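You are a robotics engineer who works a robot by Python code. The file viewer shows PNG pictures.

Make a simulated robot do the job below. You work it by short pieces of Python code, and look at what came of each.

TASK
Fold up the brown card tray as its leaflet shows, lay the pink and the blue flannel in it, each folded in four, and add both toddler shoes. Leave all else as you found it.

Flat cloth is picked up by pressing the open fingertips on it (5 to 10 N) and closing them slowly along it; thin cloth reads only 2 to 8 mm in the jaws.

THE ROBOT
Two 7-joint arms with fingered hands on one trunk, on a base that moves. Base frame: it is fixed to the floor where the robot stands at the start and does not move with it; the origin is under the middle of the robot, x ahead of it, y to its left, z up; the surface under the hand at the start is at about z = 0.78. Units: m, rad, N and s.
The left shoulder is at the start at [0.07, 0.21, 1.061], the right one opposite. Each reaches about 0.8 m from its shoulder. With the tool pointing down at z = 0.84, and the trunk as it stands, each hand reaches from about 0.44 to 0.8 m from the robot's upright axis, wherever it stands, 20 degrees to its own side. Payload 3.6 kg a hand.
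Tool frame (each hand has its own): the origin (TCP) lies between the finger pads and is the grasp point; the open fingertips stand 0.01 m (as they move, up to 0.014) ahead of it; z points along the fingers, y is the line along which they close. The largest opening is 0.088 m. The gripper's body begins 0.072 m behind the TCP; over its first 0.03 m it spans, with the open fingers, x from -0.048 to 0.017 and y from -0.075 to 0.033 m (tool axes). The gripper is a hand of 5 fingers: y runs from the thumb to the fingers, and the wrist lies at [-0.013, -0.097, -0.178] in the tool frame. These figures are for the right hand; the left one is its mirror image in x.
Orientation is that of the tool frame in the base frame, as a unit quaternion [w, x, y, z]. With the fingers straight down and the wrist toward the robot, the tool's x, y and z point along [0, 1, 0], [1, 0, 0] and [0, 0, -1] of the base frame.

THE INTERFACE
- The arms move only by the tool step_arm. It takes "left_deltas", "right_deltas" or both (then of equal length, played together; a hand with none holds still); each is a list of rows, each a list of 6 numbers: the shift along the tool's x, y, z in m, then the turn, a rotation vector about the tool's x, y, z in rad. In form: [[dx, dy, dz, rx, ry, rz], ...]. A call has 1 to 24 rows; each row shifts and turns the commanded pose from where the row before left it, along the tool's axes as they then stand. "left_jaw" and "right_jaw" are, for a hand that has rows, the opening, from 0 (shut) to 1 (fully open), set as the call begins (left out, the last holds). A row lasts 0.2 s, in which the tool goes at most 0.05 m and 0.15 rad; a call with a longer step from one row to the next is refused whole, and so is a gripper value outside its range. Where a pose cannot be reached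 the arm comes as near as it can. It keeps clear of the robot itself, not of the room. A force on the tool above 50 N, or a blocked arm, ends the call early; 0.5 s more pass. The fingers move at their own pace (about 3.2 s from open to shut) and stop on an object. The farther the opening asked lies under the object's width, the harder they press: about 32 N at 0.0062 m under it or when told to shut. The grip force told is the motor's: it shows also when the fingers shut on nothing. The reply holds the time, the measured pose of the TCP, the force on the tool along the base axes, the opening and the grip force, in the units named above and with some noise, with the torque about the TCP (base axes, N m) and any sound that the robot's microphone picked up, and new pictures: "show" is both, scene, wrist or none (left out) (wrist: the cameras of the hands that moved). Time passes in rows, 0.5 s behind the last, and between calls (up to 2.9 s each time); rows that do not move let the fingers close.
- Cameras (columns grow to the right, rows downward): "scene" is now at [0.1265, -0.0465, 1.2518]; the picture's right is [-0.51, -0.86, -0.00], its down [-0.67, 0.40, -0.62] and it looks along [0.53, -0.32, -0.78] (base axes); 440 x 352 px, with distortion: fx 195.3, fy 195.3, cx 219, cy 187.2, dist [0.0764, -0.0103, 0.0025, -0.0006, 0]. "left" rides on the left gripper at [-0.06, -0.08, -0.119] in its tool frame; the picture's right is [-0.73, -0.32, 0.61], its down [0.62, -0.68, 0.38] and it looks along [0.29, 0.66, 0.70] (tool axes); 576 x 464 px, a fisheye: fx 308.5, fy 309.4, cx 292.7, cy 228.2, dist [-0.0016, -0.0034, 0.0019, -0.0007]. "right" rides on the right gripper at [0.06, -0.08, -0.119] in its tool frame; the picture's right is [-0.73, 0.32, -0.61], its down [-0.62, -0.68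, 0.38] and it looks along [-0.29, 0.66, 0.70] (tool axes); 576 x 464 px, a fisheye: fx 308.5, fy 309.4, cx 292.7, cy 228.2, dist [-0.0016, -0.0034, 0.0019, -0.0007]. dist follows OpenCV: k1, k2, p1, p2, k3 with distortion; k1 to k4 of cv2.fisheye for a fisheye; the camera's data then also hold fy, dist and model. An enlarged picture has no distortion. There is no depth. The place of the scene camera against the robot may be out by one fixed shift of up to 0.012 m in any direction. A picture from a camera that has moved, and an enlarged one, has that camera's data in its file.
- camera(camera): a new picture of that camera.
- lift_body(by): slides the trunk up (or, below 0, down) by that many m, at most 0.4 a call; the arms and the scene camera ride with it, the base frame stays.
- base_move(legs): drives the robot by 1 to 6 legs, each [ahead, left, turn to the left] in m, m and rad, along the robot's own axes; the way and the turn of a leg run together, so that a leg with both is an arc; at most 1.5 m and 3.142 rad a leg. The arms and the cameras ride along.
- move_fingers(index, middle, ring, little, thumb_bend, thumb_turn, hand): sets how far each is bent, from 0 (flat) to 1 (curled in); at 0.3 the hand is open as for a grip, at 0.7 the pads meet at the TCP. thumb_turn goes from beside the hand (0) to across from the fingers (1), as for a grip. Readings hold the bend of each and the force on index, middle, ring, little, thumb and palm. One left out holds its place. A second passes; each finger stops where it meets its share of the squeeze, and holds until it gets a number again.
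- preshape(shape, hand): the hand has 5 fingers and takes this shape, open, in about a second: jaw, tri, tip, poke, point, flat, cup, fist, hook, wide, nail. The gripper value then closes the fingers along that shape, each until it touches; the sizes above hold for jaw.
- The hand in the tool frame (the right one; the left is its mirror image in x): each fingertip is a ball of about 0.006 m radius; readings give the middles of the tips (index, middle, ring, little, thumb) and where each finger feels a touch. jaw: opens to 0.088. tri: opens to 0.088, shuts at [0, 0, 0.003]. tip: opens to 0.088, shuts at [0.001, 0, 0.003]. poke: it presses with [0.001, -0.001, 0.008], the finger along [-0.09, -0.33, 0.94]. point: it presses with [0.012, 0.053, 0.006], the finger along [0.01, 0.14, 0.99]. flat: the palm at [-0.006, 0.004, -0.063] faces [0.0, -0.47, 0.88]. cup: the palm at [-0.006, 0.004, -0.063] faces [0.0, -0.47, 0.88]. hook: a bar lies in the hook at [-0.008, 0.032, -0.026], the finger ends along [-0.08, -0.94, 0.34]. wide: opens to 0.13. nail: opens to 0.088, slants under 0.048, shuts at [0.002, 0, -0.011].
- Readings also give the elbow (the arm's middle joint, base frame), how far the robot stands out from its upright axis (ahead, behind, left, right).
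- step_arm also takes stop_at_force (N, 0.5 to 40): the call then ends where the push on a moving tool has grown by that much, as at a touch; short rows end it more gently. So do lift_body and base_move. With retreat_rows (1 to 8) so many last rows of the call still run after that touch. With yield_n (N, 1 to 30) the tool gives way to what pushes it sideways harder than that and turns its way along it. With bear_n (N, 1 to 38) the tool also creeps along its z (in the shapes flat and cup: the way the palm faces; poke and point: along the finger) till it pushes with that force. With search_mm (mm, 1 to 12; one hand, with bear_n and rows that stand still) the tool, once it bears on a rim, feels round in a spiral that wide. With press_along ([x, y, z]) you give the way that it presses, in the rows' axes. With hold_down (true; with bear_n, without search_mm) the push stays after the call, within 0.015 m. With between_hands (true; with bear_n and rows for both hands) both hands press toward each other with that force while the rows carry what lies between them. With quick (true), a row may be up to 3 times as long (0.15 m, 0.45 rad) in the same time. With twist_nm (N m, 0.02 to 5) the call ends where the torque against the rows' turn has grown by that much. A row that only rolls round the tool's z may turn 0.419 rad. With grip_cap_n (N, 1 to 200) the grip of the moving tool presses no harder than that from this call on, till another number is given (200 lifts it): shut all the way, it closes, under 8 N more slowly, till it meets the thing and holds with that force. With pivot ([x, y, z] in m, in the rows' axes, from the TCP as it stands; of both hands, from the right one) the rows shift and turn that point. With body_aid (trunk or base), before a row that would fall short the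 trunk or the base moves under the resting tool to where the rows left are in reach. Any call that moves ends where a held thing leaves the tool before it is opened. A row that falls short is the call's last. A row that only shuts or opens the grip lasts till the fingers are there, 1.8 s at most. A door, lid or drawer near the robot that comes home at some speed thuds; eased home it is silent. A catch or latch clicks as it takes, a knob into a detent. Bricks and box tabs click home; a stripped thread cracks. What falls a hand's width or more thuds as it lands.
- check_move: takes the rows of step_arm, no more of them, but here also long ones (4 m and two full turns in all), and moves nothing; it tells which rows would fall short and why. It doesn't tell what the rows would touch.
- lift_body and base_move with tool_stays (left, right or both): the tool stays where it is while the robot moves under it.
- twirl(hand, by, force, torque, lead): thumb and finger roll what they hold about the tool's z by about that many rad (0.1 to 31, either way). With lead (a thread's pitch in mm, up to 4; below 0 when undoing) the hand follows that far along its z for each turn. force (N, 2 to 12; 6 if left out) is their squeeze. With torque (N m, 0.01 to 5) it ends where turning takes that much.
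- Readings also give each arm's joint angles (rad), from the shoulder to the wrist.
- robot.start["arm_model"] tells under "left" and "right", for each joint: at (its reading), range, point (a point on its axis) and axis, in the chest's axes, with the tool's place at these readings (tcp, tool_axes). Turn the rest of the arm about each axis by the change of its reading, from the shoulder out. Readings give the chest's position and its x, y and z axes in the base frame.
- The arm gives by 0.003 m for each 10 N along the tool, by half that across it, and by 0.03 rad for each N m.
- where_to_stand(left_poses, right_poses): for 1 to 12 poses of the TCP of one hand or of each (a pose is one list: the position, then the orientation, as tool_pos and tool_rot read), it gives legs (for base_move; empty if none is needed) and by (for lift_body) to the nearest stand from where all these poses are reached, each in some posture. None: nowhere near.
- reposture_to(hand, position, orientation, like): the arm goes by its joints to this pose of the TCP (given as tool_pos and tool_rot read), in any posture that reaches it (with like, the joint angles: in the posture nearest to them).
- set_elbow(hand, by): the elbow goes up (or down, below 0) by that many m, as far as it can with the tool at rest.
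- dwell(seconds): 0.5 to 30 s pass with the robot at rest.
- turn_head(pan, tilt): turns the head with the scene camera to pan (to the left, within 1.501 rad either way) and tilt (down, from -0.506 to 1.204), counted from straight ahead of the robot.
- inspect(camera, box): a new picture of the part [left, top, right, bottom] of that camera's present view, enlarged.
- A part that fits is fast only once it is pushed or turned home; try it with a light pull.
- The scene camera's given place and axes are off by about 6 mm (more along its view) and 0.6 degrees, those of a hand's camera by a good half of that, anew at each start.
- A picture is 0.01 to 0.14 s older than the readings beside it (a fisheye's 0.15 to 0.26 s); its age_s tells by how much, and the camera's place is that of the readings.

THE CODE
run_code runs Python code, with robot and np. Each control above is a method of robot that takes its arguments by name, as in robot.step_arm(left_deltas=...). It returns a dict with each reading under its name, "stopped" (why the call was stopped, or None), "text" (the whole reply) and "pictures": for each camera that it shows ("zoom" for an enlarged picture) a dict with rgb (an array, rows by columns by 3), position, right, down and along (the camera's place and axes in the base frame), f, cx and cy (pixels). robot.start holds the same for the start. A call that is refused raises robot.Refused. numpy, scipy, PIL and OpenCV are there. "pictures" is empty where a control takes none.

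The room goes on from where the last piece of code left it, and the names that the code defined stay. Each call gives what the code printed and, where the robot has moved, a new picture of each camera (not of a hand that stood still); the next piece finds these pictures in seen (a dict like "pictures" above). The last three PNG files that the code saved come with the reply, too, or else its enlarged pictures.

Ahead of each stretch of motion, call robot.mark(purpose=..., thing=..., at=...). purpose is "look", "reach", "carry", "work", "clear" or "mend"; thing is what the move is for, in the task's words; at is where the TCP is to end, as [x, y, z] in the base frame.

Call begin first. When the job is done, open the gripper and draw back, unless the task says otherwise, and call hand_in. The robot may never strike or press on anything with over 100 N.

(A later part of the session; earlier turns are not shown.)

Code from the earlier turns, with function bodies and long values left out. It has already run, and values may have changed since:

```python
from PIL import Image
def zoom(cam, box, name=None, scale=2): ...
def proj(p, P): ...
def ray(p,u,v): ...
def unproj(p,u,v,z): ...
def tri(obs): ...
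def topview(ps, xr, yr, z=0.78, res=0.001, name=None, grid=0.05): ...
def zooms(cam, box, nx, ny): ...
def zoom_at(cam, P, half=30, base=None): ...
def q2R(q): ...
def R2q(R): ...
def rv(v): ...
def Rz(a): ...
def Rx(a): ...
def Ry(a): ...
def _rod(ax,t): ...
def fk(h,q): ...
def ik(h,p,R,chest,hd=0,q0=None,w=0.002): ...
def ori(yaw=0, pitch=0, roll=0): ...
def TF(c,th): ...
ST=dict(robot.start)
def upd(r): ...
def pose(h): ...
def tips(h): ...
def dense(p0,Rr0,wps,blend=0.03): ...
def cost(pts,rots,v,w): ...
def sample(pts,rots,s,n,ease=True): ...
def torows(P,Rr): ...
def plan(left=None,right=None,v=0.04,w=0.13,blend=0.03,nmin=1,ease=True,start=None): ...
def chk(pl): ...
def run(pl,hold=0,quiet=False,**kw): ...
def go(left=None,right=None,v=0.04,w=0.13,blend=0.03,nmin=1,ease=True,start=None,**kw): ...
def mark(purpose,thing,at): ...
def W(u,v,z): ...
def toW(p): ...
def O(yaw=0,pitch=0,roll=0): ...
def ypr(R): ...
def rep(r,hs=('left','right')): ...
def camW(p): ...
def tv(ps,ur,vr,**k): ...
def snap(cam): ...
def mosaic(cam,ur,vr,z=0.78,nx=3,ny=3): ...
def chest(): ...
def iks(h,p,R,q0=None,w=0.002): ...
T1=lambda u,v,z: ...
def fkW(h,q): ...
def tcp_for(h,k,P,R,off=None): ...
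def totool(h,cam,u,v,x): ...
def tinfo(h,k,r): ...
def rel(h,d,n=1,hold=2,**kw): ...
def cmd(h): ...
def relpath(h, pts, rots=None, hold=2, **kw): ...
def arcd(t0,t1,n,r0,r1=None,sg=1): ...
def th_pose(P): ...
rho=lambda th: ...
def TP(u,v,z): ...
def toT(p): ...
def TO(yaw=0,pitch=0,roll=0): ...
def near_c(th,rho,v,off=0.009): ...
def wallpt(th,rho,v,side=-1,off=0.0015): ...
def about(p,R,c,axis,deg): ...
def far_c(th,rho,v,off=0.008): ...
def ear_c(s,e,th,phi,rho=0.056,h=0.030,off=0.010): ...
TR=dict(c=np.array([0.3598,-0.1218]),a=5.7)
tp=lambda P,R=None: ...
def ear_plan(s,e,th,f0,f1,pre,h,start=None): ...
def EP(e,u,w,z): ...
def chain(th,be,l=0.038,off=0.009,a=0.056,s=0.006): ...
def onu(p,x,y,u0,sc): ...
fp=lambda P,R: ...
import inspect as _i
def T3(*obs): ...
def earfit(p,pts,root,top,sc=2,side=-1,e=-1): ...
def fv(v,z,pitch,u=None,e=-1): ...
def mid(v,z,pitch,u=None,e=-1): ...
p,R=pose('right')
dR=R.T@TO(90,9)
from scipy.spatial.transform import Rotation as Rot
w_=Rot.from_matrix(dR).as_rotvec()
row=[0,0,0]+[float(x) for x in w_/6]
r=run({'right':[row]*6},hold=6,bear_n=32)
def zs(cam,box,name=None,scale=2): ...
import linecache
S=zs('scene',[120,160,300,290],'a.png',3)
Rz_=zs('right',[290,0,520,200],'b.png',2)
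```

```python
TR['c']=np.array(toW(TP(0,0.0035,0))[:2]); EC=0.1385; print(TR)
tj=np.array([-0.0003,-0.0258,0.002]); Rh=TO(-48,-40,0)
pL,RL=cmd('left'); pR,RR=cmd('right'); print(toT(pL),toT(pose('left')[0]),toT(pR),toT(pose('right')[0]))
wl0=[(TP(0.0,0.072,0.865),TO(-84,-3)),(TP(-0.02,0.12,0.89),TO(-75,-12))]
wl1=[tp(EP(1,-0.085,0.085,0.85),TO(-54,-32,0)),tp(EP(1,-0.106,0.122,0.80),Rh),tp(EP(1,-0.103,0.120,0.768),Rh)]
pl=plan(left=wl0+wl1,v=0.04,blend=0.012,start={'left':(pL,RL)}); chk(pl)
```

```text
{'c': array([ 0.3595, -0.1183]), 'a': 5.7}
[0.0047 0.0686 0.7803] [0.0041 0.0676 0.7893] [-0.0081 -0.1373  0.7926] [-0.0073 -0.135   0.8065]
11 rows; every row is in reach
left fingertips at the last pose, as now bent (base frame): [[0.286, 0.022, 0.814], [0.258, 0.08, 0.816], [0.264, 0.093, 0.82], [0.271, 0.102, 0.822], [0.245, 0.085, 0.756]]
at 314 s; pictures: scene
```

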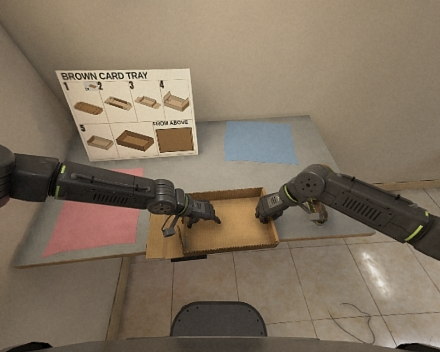

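```python
q=ST['left_joint angles']
for w_ in wl0+wl1:
    q,e,mg,el,wr=iks('left',*w_,q0=q); print(np.round(q,2),np.round(e,4),round(mg,2),el,wr)
for w_ in [tp(EP(1,-0.062,0.0,0.88),TO(-75,-40,0)),(EP(1,-0.008,0.07,0.87),TO(-90,-35)),(EP(1,-0.008,-0.003,0.81),TO(-90,0))]:
    q,e,mg,el,wr=iks('left',*w_,q0=q); print(np.round(q,2),np.round(e,4),round(mg,2),el,wr)
```

```text
[ 0.95  0.83 -1.43  2.04  1.2  -0.79 -0.22] 0.0 0.47 [0.2172 0.3205 1.0795] [0.3431 0.0597 1.0375]
[ 0.63  1.08 -1.13  2.25  1.14 -0.65 -0.2 ] 0.0 0.27 [0.1374 0.3719 1.0803] [0.2929 0.1267 1.0438]
[ 0.03  1.46 -1.09  2.3   1.49  0.34 -0.73] 0.0 0.21 [0.0438 0.4158 1.1498] [0.1588 0.2203 0.9649]
[-0.1   1.39 -1.18  2.07  1.11  0.71 -0.44] 0.0 0.45 [0.0314 0.4106 1.1264] [0.111  0.2543 0.8921]
[-0.12  1.29 -1.15  1.94  1.02  0.7  -0.38] 0.0 0.57 [0.0272 0.4008 1.097 ] [0.1142 0.2526 0.8601]
[ 0.24  1.22 -1.04  2.21 -0.31  0.22  1.05] 0.0 0.3 [0.0746 0.3927 1.0863] [0.236  0.177  0.9721]
[ 0.53  1.23 -1.15  1.8  -0.46  0.8   1.21] 0.0 0.61 [0.1033 0.3941 1.1049] [0.3253 0.2701 0.9601]
[ 0.69  0.92 -1.25  1.96 -1.82  0.84  2.51] 0.0 0.5 [0.1692 0.3406 1.0547] [0.341  0.1134 0.9878]
at 314 s; pictures: none, as the robot has not moved
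```

```python
Sw=zs('scene',[0,200,190,352],'a.png',3)
print(ST['left_joint angles'],toW(np.array(ST['left_elbow'])))
```

```text
[1.363, 0.63, -2.147, 1.841, 1.189, -0.307, -0.051] [0.2857 0.2734 1.14  ]
at 316 s; pictures: a.png
```

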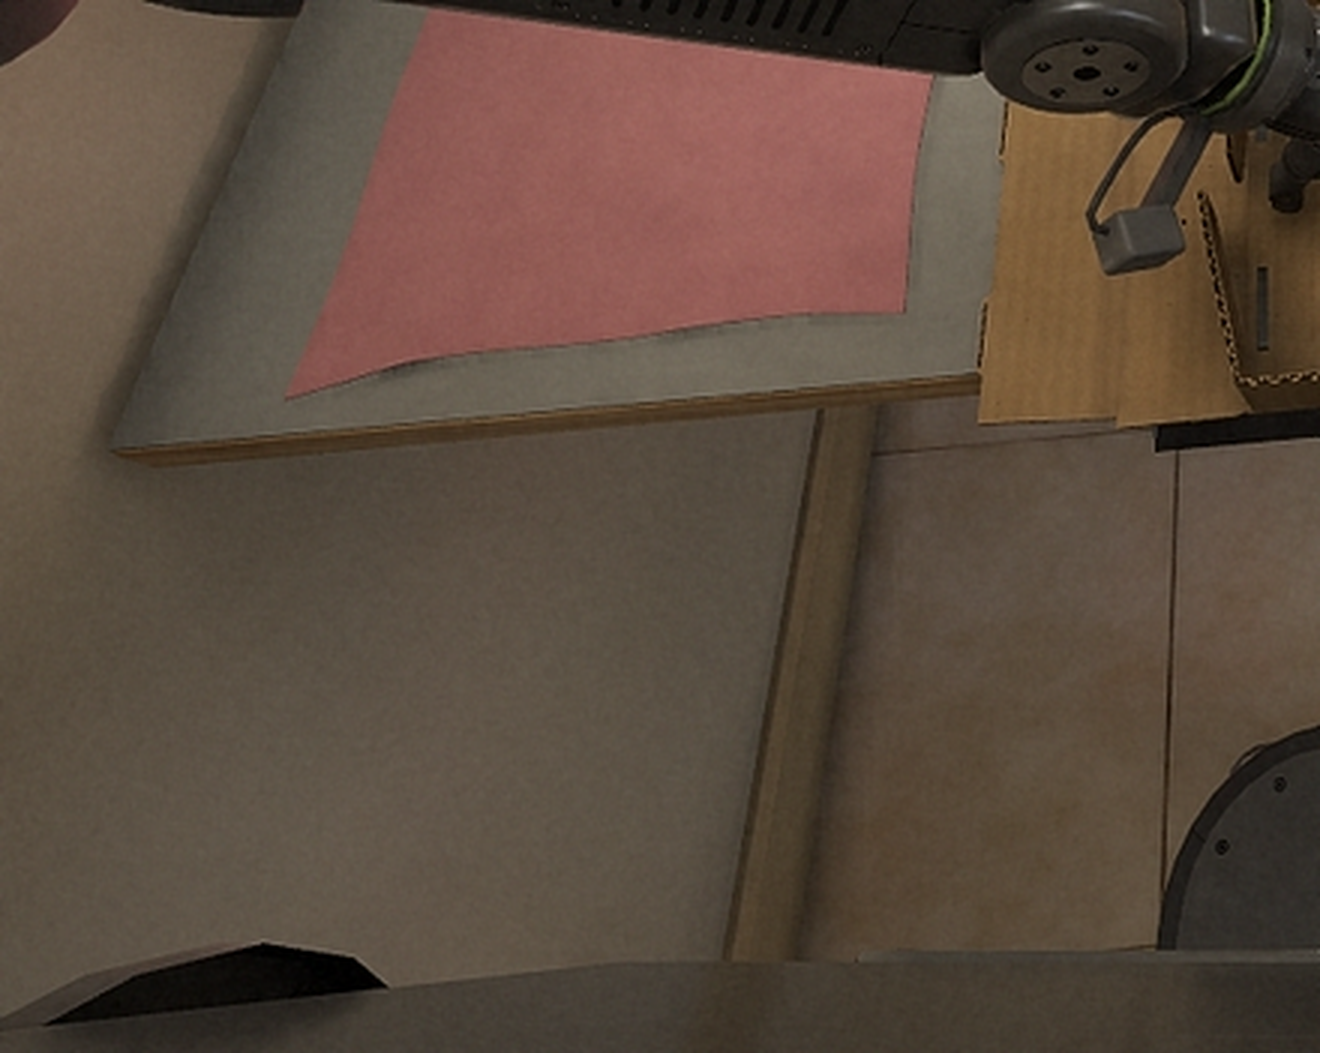

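```python
for x,y,z in [(880,408,0),(803,955,0),(818,412,0.08),(724,958,0.08),(111,450,0.7797)]:
    print(toW(unproj(Sw,x/3,y/3,z)))
print(toW(np.array(ST['chest position'])), ST.get('stands out'))
q=ST['left_joint angles']; print(fkW('left',q)[2])
```

```text
[0.4609 0.4982 0.    ]
[0.0359 0.4548 0.    ]
[0.4361 0.5193 0.08  ]
[0.0372 0.4817 0.08  ]
[0.2368 0.4815 0.7797]
[-0.0388 -0.0983  1.2093] [0.47, 0.27, 0.45, 0.5]
[[0.0292 0.0459 1.2093]
 [0.0291 0.1138 1.2092]
 [0.1018 0.1681 1.1939]
 [0.2822 0.2752 1.1398]
 [0.3212 0.2109 1.0775]
 [0.3506 0.0503 0.9654]
 [0.3563 0.017  0.9221]]
at 316 s; pictures: none, as the robot has not moved
```

```python
pL,RL=cmd('left'); pR,RR=cmd('right')
pm,Rm=pose('right')
wr=[(pm+np.array([0,0,0.002]),TO(90,6)),(TP(-0.007,-0.135,0.815),TO(90,3)),(TP(-0.006,-0.132,0.868),TO(89,0)),(TP(-0.002,-0.066,0.868),TO(86,0))]
wl=[(TP(0.004,0.068,0.80),TO(-86,0)),(TP(0.002,0.070,0.862),TO(-85,-2)),(TP(-0.004,0.095,0.878),TO(-82,-6))]
mark('clear','brown card tray',wr[-1][0])
r=go(right=wr[:1],nmin=3,start={'right':(pR,RR)},right_jaw=0.7,hold=1,quiet=True)
r=go(right=wr[1:],left=wl,v=0.025,blend=0.012,start={'right':wr[0],'left':(pL,RL)},right_jaw=0.7,left_jaw=1.0)
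r=upd(robot.preshape(shape='jaw',hand='left'))
r=upd(robot.base_move(legs=[[0,-0.08,0]],tool_stays='both')); rep(r); print(r['robot x, y, heading'],r['stands out'])
S=zs('scene',[120,160,320,300],'a.png',3)
```

```text
t 322.2 stopped: None
  left W [ 0.347  -0.0238  0.879 ] ypr [-76.2, -5.8, -0.3] F [-0.2 -0.9 -0.2] w 0.0876 g 0.0 ff [0.0, 0.0, 0.0, 0.0, 0.1, 0.0]
  right W [ 0.3652 -0.1827  0.8675] ypr [91.9, 0.4, 0.6] F [-0.  -0.3 -0.2] w 0.0616 g 0.2 ff [0.0, 0.1, 0.1, 0.0, 0.0, 0.0]
  >> left joints allow a turn about the tool's z of: [0.0, -1.222] | right joints allow a turn about the tool's z of: [1.222, -2.793]
t 325.5 stopped: None
  left W [ 0.347  -0.0216  0.879 ] ypr [-76.4, -5.8, -0.3] F [-0.3 -0.4  0. ] w 0.0863 g 0.1 ff [0.0, 0.0, 0.0, 0.0, 0.0, 0.0]
  right W [ 0.3647 -0.1812  0.8677] ypr [91.8, 0.5, 0.7] F [ 0.1 -0.6  0. ] w 0.0616 g 0.1 ff [0.0, 0.0, 0.0, 0.1, 0.0, 0.1]
[-0.0735, -0.163, -0.243] [0.47, 0.27, 0.55, 0.42]
at 325 s; pictures: scene, right, left, a.png
```

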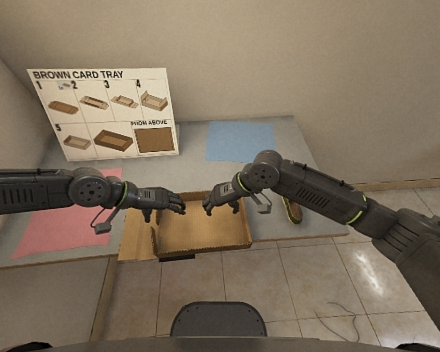

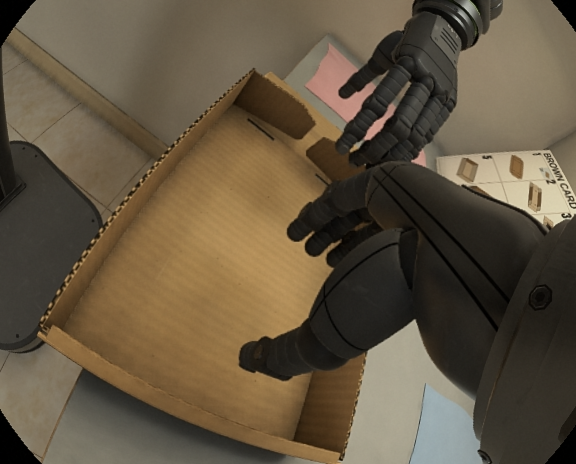

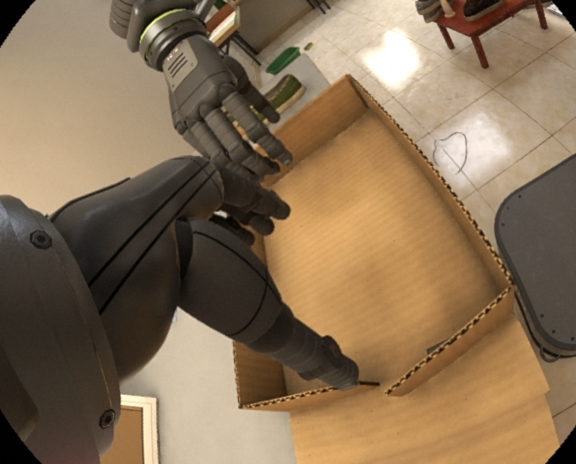

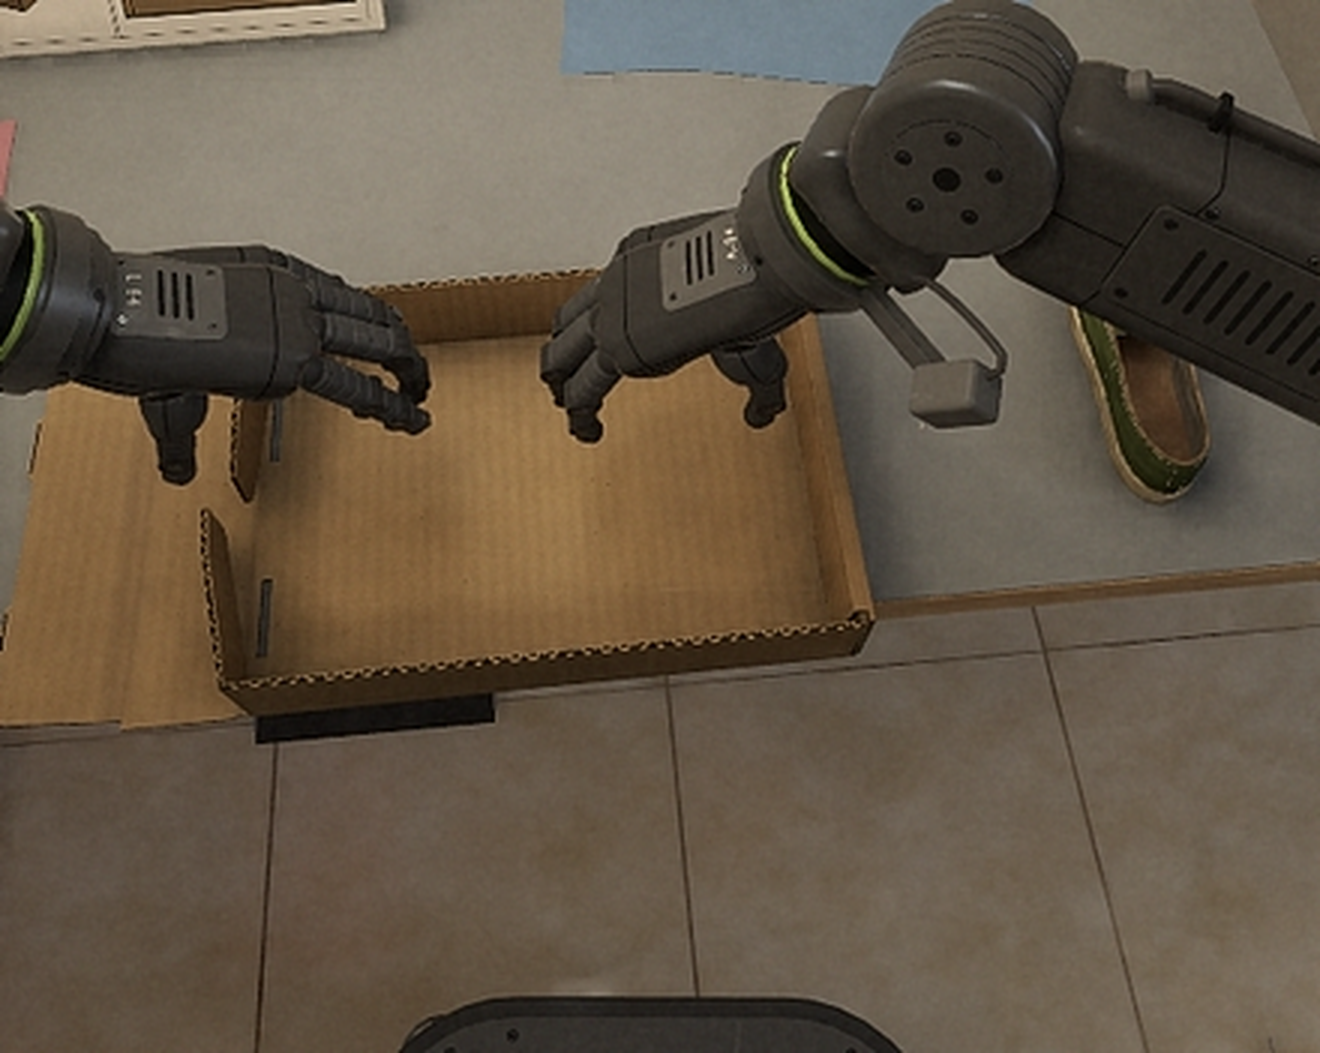

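```python
for nm,x,y in [('outer corner',121,729),('slot near',262,656),('slot far',267,579),('slot2 near',274,461),('right bottom near',860,652)]:
    print(nm,np.round(toT(unproj(S,x/3,y/3,0.7825)),4))
Lc=seen['left']
print('L cam outer corner',np.round(toT(unproj(Lc,549,391,0.7825)),4))
Rc=seen['right']; print('R cam slot',np.round(toT(unproj(Rc,248,118,0.7825)),4),np.round(toT(unproj(Rc,273,139,0.7825)),4))
print(ST['left_joint angles'],toW(np.array(ST['left_elbow'])))
wl1=[(TP(-0.03,0.15,0.888),TO(-70,-16)),tp(EP(1,-0.085,0.085,0.85),TO(-54,-32,0)),tp(EP(1,-0.106,0.122,0.80),Rh),tp(EP(1,-0.103,0.120,0.768),Rh)]
wr1=[(TP(-0.002,-0.062,0.7935),TO(86,0))]
pl=plan(left=wl1,right=wr1,v=0.03,blend=0.012); chk(pl)
q=ST['left_joint angles']
for w_ in wl1:
    q,e,mg,el,wr=iks('left',*w_,q0=q); print(np.round(q,2),np.round(e,4),round(mg,2),el,wr)
```

```text
outer corner [-0.0946  0.1922  0.7825]
slot near [-0.0678  0.1312  0.7825]
slot far [-0.0309  0.1312  0.7825]
slot2 near [0.0308 0.1316 0.7825]
right bottom near [-0.0933 -0.1452  0.7825]
L cam outer corner [-0.0917  0.1925  0.7825]
R cam slot [-0.0661  0.1345  0.7825] [-0.0301  0.1332  0.7825]
[1.585, 1.121, -2.178, 2.117, 1.724, -0.377, -0.644] [0.1883 0.2993 1.196 ]
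10 rows; every row is in reach
left fingertips at the last pose, as now bent (base frame): [[0.284, 0.015, 0.818], [0.296, 0.023, 0.817], [0.306, 0.032, 0.819], [0.311, 0.049, 0.83], [0.245, 0.083, 0.754]]
right fingertips at the last pose, as now bent (base frame): [[0.311, -0.229, 0.791], [0.325, -0.231, 0.79], [0.339, -0.234, 0.794], [0.35, -0.236, 0.805], [0.3, -0.301, 0.79]]
[ 0.03  1.4  -0.62  2.23  1.73 -0.42 -0.84] 0.0 0.29 [0.0581 0.3367 1.1435] [0.2645 0.1614 1.0323]
[ 0.04  1.64 -1.16  2.17  0.97  0.53 -0.13] 0.0 0.34 [0.0444 0.3448 1.2038] [0.1588 0.2203 0.9649]
[-0.1   1.5  -1.21  1.91  0.93  0.89 -0.16] 0.0 0.53 [0.0378 0.3412 1.1618] [0.111  0.2543 0.8921]
[-0.15  1.39 -1.14  1.79  0.86  0.87 -0.12] 0.0 0.54 [0.0323 0.3341 1.129 ] [0.1142 0.2526 0.8601]
at 325 s; pictures: scene
```

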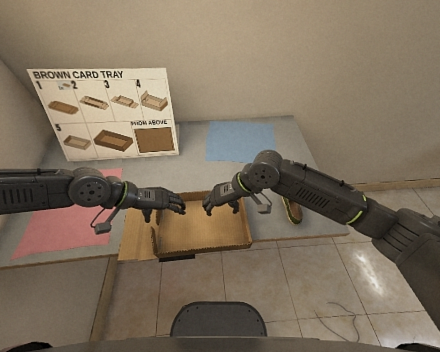

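```python
pl=plan(left=wl1,right=wr1,v=0.024,blend=0.012)
mark('reach','left end flap of the tray',wl1[-1][0])
r=run(pl,left_jaw=0.45,right_jaw=0.7)
r=run({'right':[[0.]*6]*6},bear_n=20,hold_down=True)
print(r['left_fingertips'],np.round([toT(t) for t in tips('left')],4),ST['left_joint angles'],toW(np.array(ST['left_elbow'])),r['stands out'])
p=zoom_at('left',tips('left')[4],110); Image.fromarray(p['rgb']).resize((900,900)).save('a.png')
p=zoom_at('scene',tips('left')[4],30); Image.fromarray(p['rgb']).resize((1000,800)).save('b.png')
```

```text
t 330.4 stopped: None
  left W [0.2453 0.1155 0.7865] ypr [-42.4, -40.0, 0.3] F [ 1.5 -0.6  2.1] w 0.039 g 0.0 ff [0.0, 0.1, 0.0, 0.1, 0.1, 0.0]
  right W [ 0.3637 -0.1804  0.7938] ypr [91.9, 0.1, -0.0] F [-0.  -0.3  0.1] w 0.0616 g 0.0 ff [0.0, 0.1, 0.0, 0.1, 0.0, 0.1]
  >> left joints allow a turn about the tool's z of: [4.712, -1.92] | right joints allow a turn about the tool's z of: [1.745, -2.793]
t 332.2 stopped: None
  right W [ 0.3634 -0.1788  0.7922] ypr [92.0, -0.4, -0.3] F [-1.6 -1.3 19.9] w 0.0635 g 0.0 ff [0.0, 12.7, 0.0, 0.0, 7.5, 0.0]
  >> right joints allow a turn about the tool's z of: [1.745, -2.793]
[[-0.0056, 0.0258, 0.0027], [0.0092, 0.0248, 0.0033], [0.0225, 0.0264, 0.0003], [0.0353, 0.0272, -0.0099], [-0.0001, -0.0261, 0.0018]] [[-0.0819  0.2243  0.8015]
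 [-0.0711  0.2345  0.8005]
 [-0.0617  0.2439  0.8039]
 [-0.0562  0.2569  0.8123]
 [-0.1046  0.258   0.7688]] [-0.74, 0.393, 0.391, 1.787, 2.124, -0.983, -1.866] [-0.1356  0.1607  0.987 ] [0.47, 0.27, 0.48, 0.41]
at 332 s; pictures: scene, right, left, a.png, b.png
```

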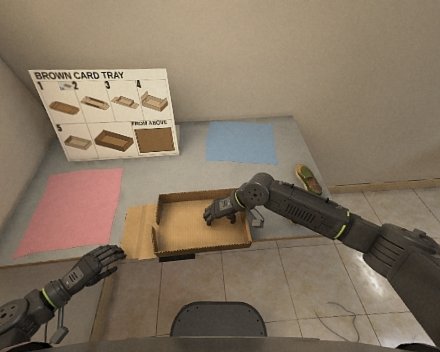

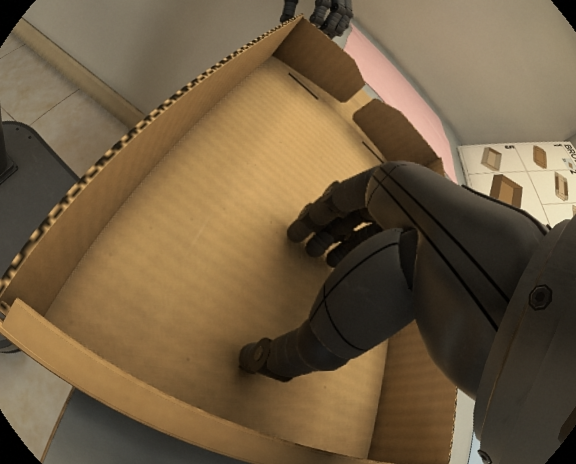

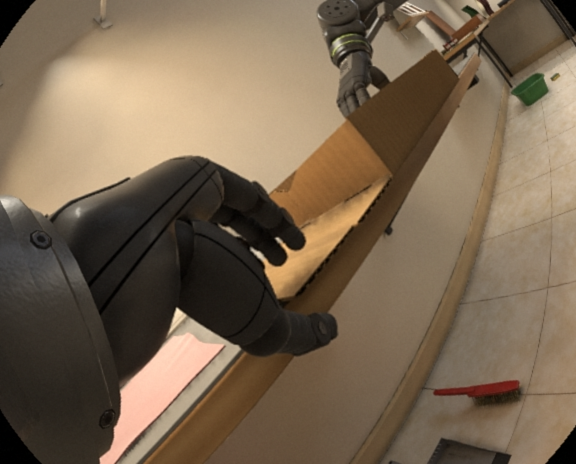

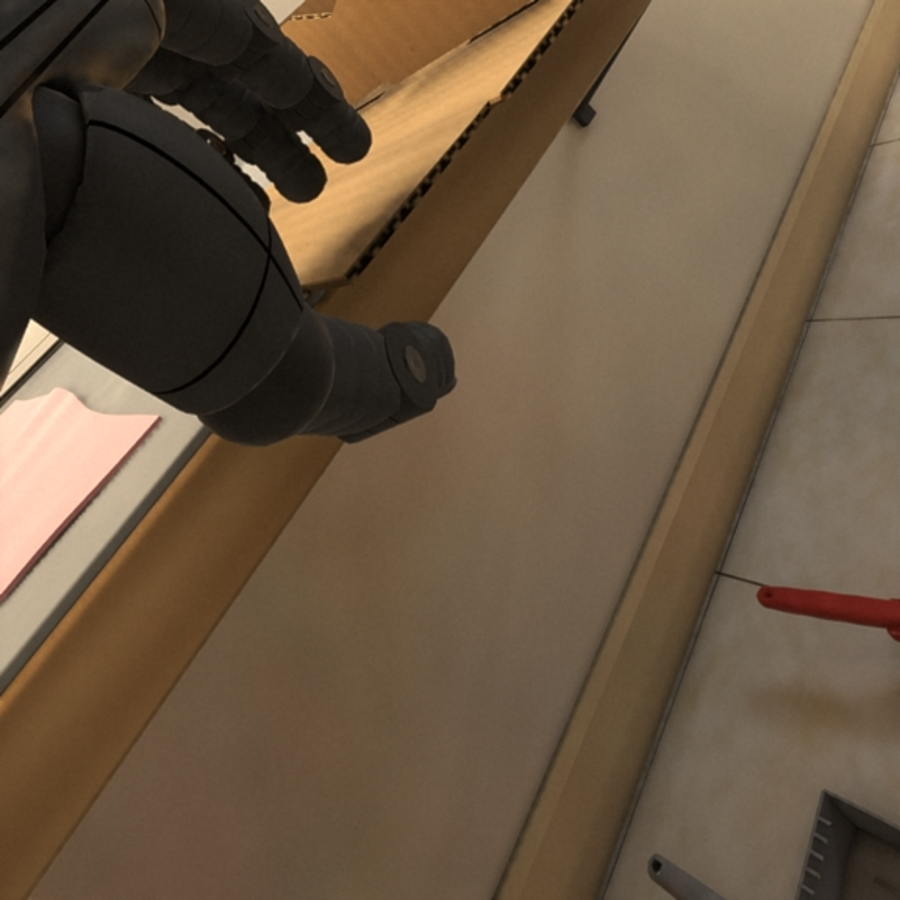

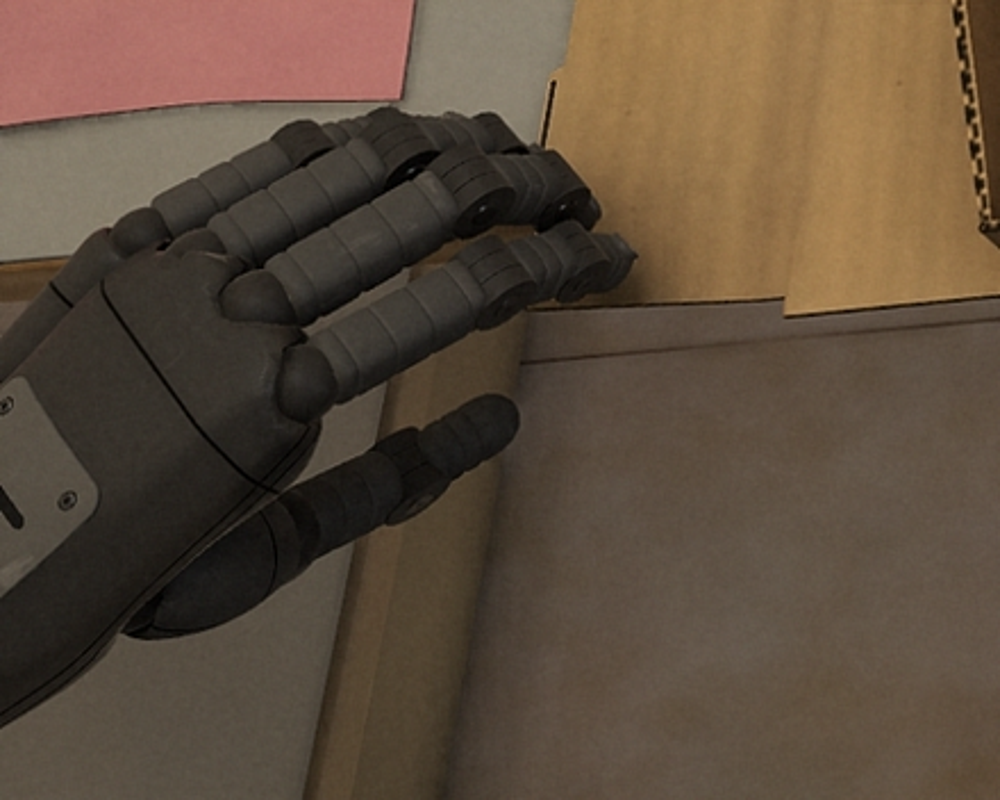

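```python
def chkp(h,wps,start=None):
    p0,R0=start or pose(h); rows=[]
    for p1,R1 in wps:
        rows.append([float(x) for x in R0.T@(p1-p0)]+[float(x) for x in Rot.from_matrix(R0.T@R1).as_rotvec()]); p0,R0=p1,R1
    q=robot.check_move(**{h+'_deltas':rows}); print(q['text'].split('fingertips')[0]); return q
tf=np.array([0.0,0.0302,0.003])
w_in=[tp(EP(1,-0.098,0.104,0.7665),Rh),tp(EP(1,-0.079,0.100,0.7665),Rh)]
arc=[]
for k in np.linspace(0,1,13):
    w_,z_=chain(2+87*k,28*k); arc.append(tp(EP(1,-0.079+0.018*k,w_,z_),TO(-48-27*k,-40,0)))
U0=-0.008
w0=[fp(EP(1,-0.035,0.034,0.899),TO(-88,-38,0)),fp(EP(1,-0.018,0.070,0.897),TO(-90,-36,0)),fp(EP(1,U0,0.067,0.865),TO(-90,-35,0))]
w1=[fp(EP(1,U0,-0.03,0.85),TO(-90,-28)),(EP(1,U0,-0.003,0.81),TO(-90,0)),(EP(1,U0,-0.003,0.805),TO(-90,9))]
q=chkp('left',w_in+arc[::2]+w0+w1)
```

```text
every row is in reach
left
at 332 s; pictures: scene
```

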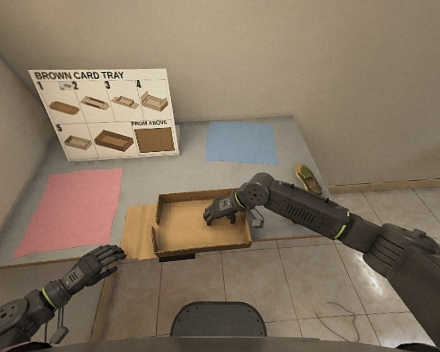

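```python
pl=plan(left=w_in,v=0.012,blend=0.003,ease=False,start={'left':wl1[-1]}); pl2=plan(left=arc,v=0.013,blend=0,ease=False,start={'left':w_in[-1]})
mark('work','left end wall of the tray',arc[-1][0])
r=run({'left':pl['left']+pl2['left']},hold=2); last=arc[-1]
tinfo('left',4,r); print(np.round([toT(t) for t in tips('left')],4),ST['left_joint angles'],toW(np.array(ST['left_elbow'])),r['stands out']); rep(r,('right',))
S=zs('scene',[100,160,240,280],'a.png',3)
Rc=zs('right',[220,0,500,230],'b.png')
```

```text
t 336.4 stopped: None
  left W [ 0.2912 -0.0131  0.9002] ypr [-69.4, -39.7, 0.1] F [-0.3  1.8  2.6] w 0.0368 g 0.0 ff [0.1, 0.0, 0.0, 0.0, 2.3, 0.1]
  >> left joints allow a turn about the tool's z of: [3.316, -0.698]
   tip [0.285  0.0042 0.8811] tool [ 0.0003 -0.0263  0.003 ] touch (array([ 0.2853, -0.0002,  0.8791]), array([ 0.3, -4.4, -2. ])) meanF [-0.65  0.89  2.1 ]
[[-0.0573  0.0892  0.9146]
 [-0.0431  0.0934  0.9135]
 [-0.0304  0.0975  0.9169]
 [-0.0196  0.1065  0.9253]
 [-0.0619  0.1293  0.8811]] [-0.478, 0.731, 0.075, 2.142, 1.944, -0.916, -1.379] [-0.0453  0.2402  0.996 ] [0.47, 0.27, 0.49, 0.41]
t 336.4 stopped: None
  right W [ 0.3638 -0.1792  0.7924] ypr [91.9, -0.3, -0.2] F [ 0.3 -1.2 19. ] w 0.0557 g 0.9 ff [7.4, 3.2, 0.1, 0.1, 8.7, 0.0]
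  >> left joints allow a turn about the tool's z of: [3.316, -0.698]
at 336 s; pictures: scene, right, left, a.png, b.png
```

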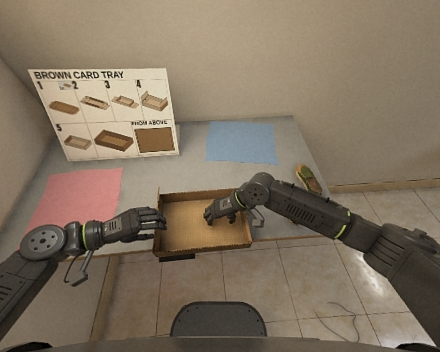

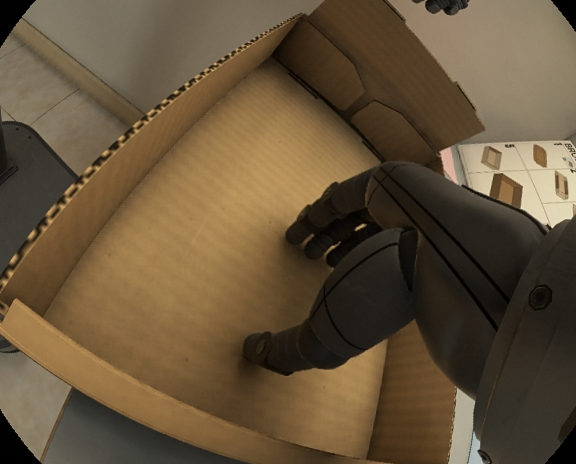

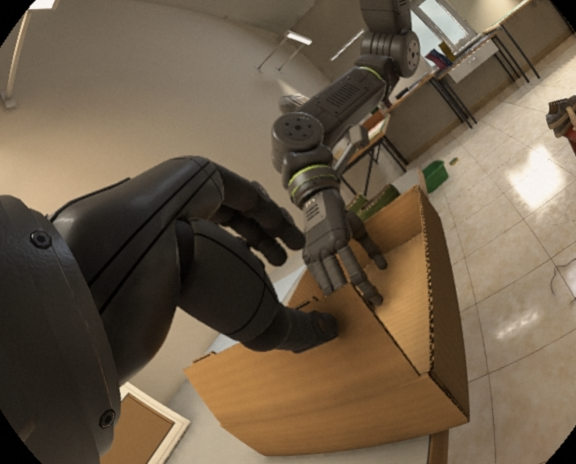

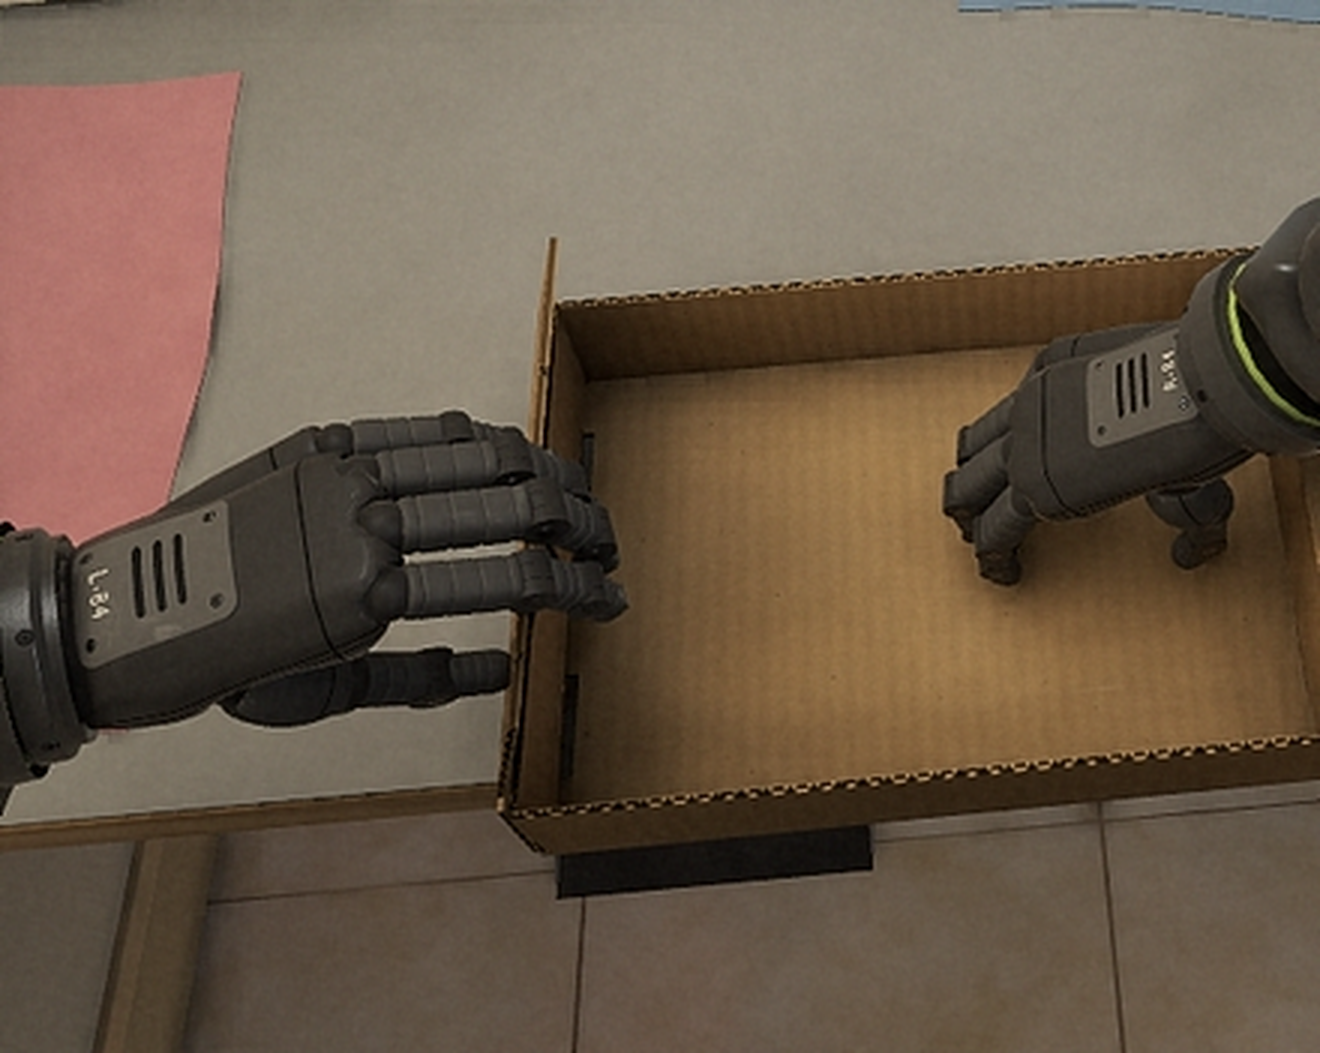

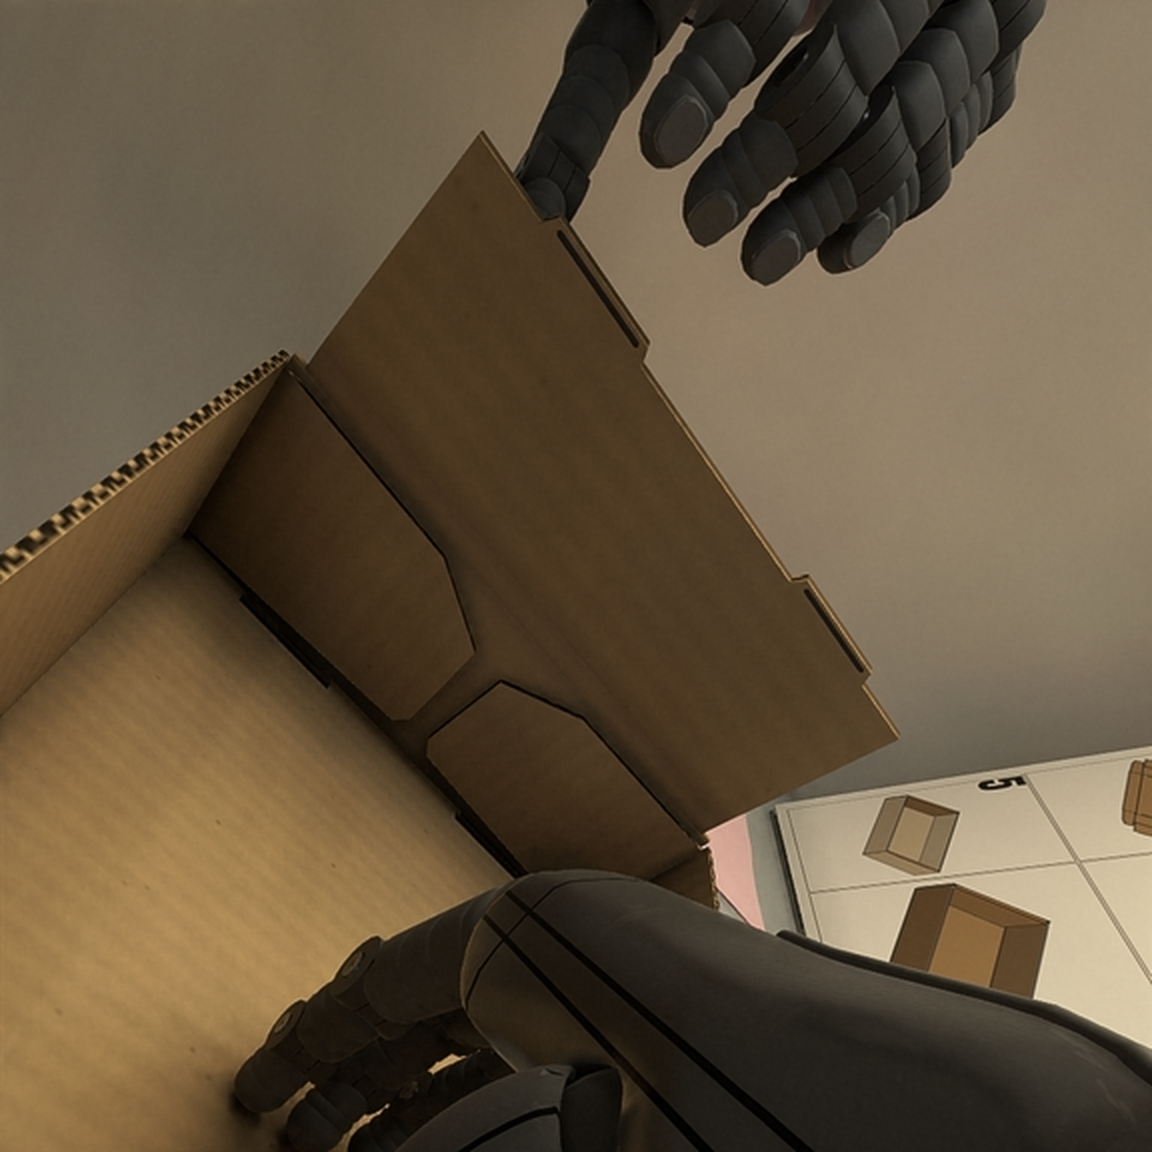

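```python
wb=[fp(EP(1,-0.045,0.0,0.912),TO(-82,-39,0)),fp(EP(1,-0.02,0.05,0.905),TO(-88,-37,0)),fp(EP(1,U0,0.082,0.895),TO(-90,-35,0))]
mark('work','left inner wall of the tray',wb[-1][0])
r=go(left=wb,v=0.018,blend=0.01,start={'left':last},left_jaw=0.55,hold=1); last=wb[-1]
print(np.round([toT(t) for t in tips('left')],4),ST['left_joint angles'],toW(np.array(ST['left_elbow'])),r['stands out'])
S=zs('scene',[100,160,240,280],'a.png',3)
Rc=zs('right',[220,0,500,230],'b.png')
```

```text
t 339.7 stopped: None
  left W [0.3276 0.1245 0.8813] ypr [-84.4, -35.0, 0.2] F [-0.5 -0.9  1.5] w 0.048 g 0.1 ff [0.0, 0.1, 0.0, 0.0, 0.0, 0.0]
  >> left joints allow a turn about the tool's z of: [0.349, -1.222]
[[-0.0127  0.2185  0.8961]
 [ 0.0009  0.2191  0.8962]
 [ 0.0153  0.221   0.8981]
 [ 0.0282  0.2234  0.9088]
 [-0.0081  0.2692  0.8618]] [-0.124, 1.087, -0.166, 1.578, 2.379, -1.318, -1.778] [0.043  0.3028 1.062 ] [0.47, 0.27, 0.56, 0.41]
at 340 s; pictures: scene, left, a.png, b.png
```

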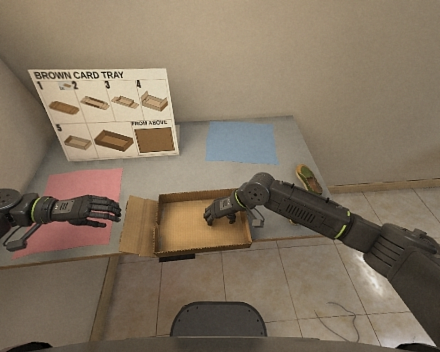

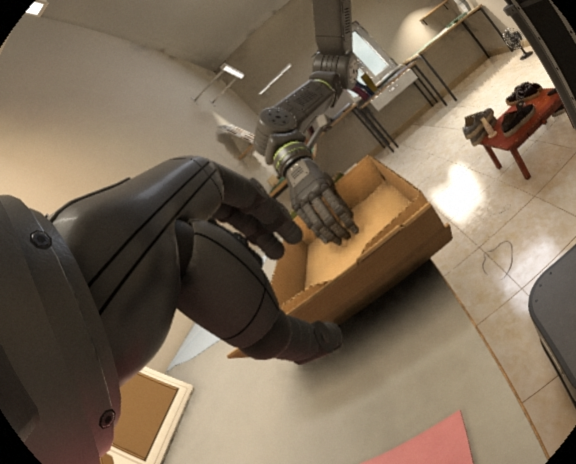

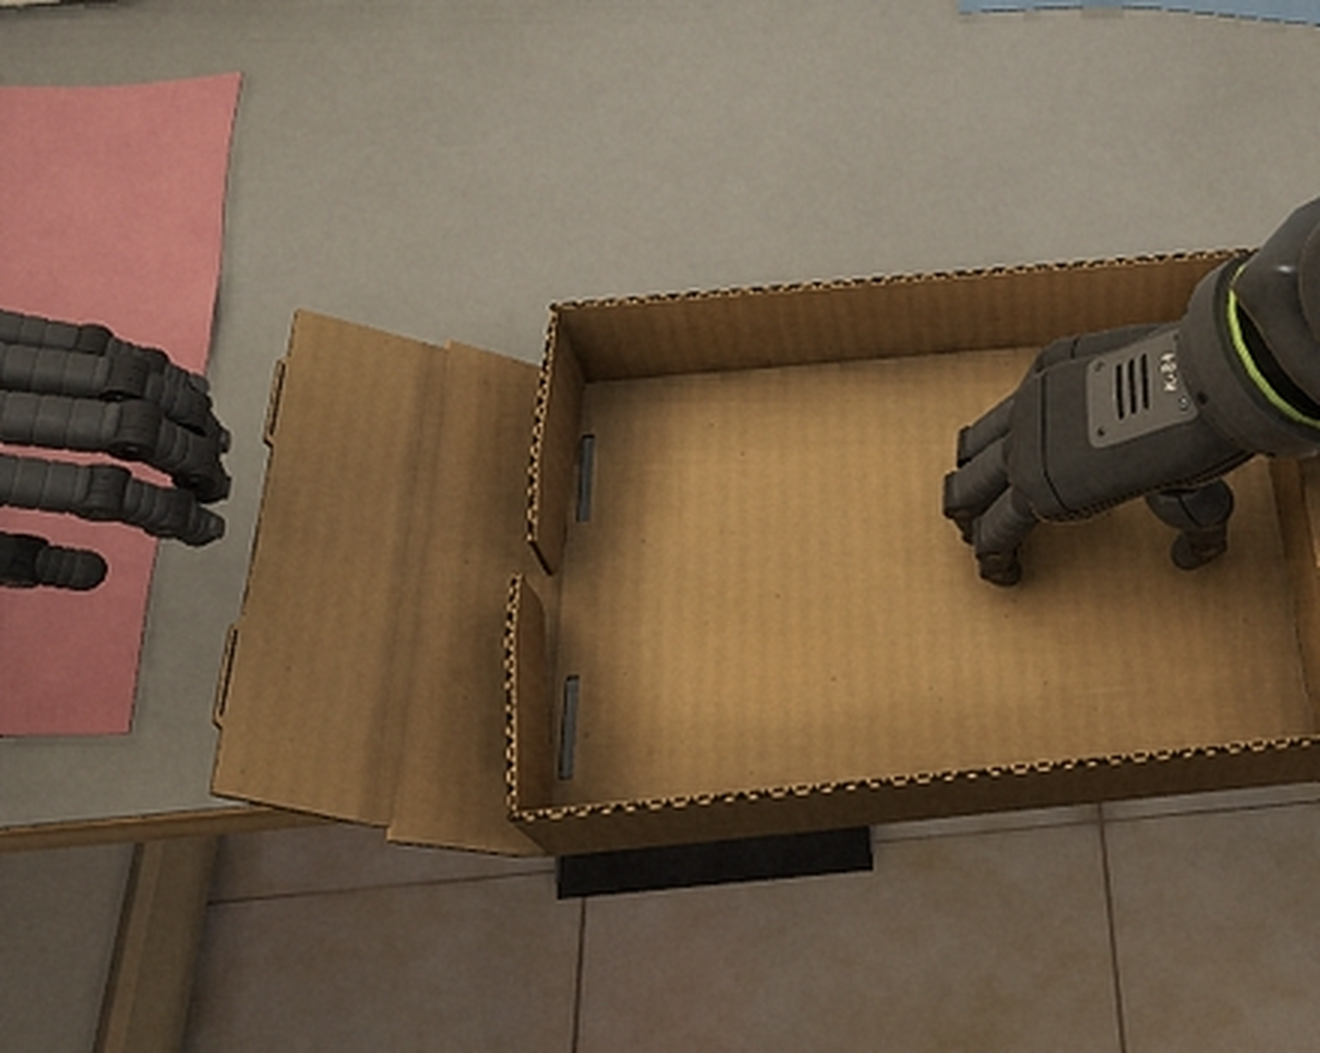

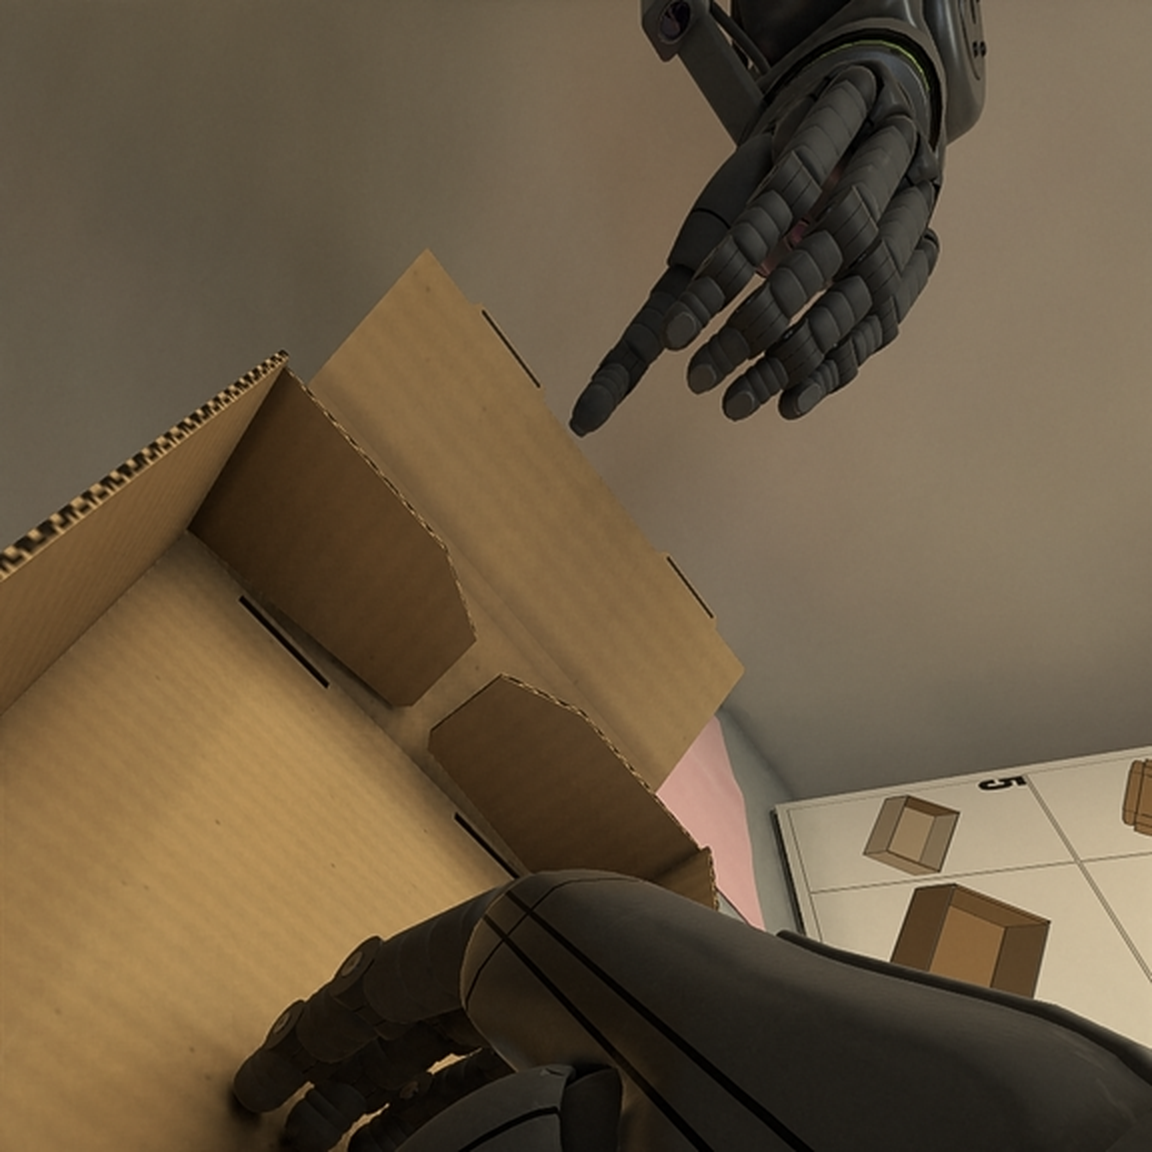

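```python
print(T3((S,212/3,793/3),(Rc,427/2,249/2)),T3((S,297/3,310/3),(Rc,744/2,669/2)))
for th,be in ((40,5),(45,8),(50,10)): print(np.round(chain(th,be,l=0.052,off=0),4),np.round(chain(th,be,l=0.040,off=0.008),4))
```

```text
(array([-0.0856,  0.2186,  0.86  ]), array([1.4, 1.4])) (array([0.0878, 0.2183, 0.8603]), array([0.8, 0.8]))
[0.0841 0.8578] [0.0813 0.8437]
[0.0748 0.8667] [0.074  0.8523]
[0.0654 0.8738] [0.0664 0.8595]
at 340 s; pictures: none, as the robot has not moved
```

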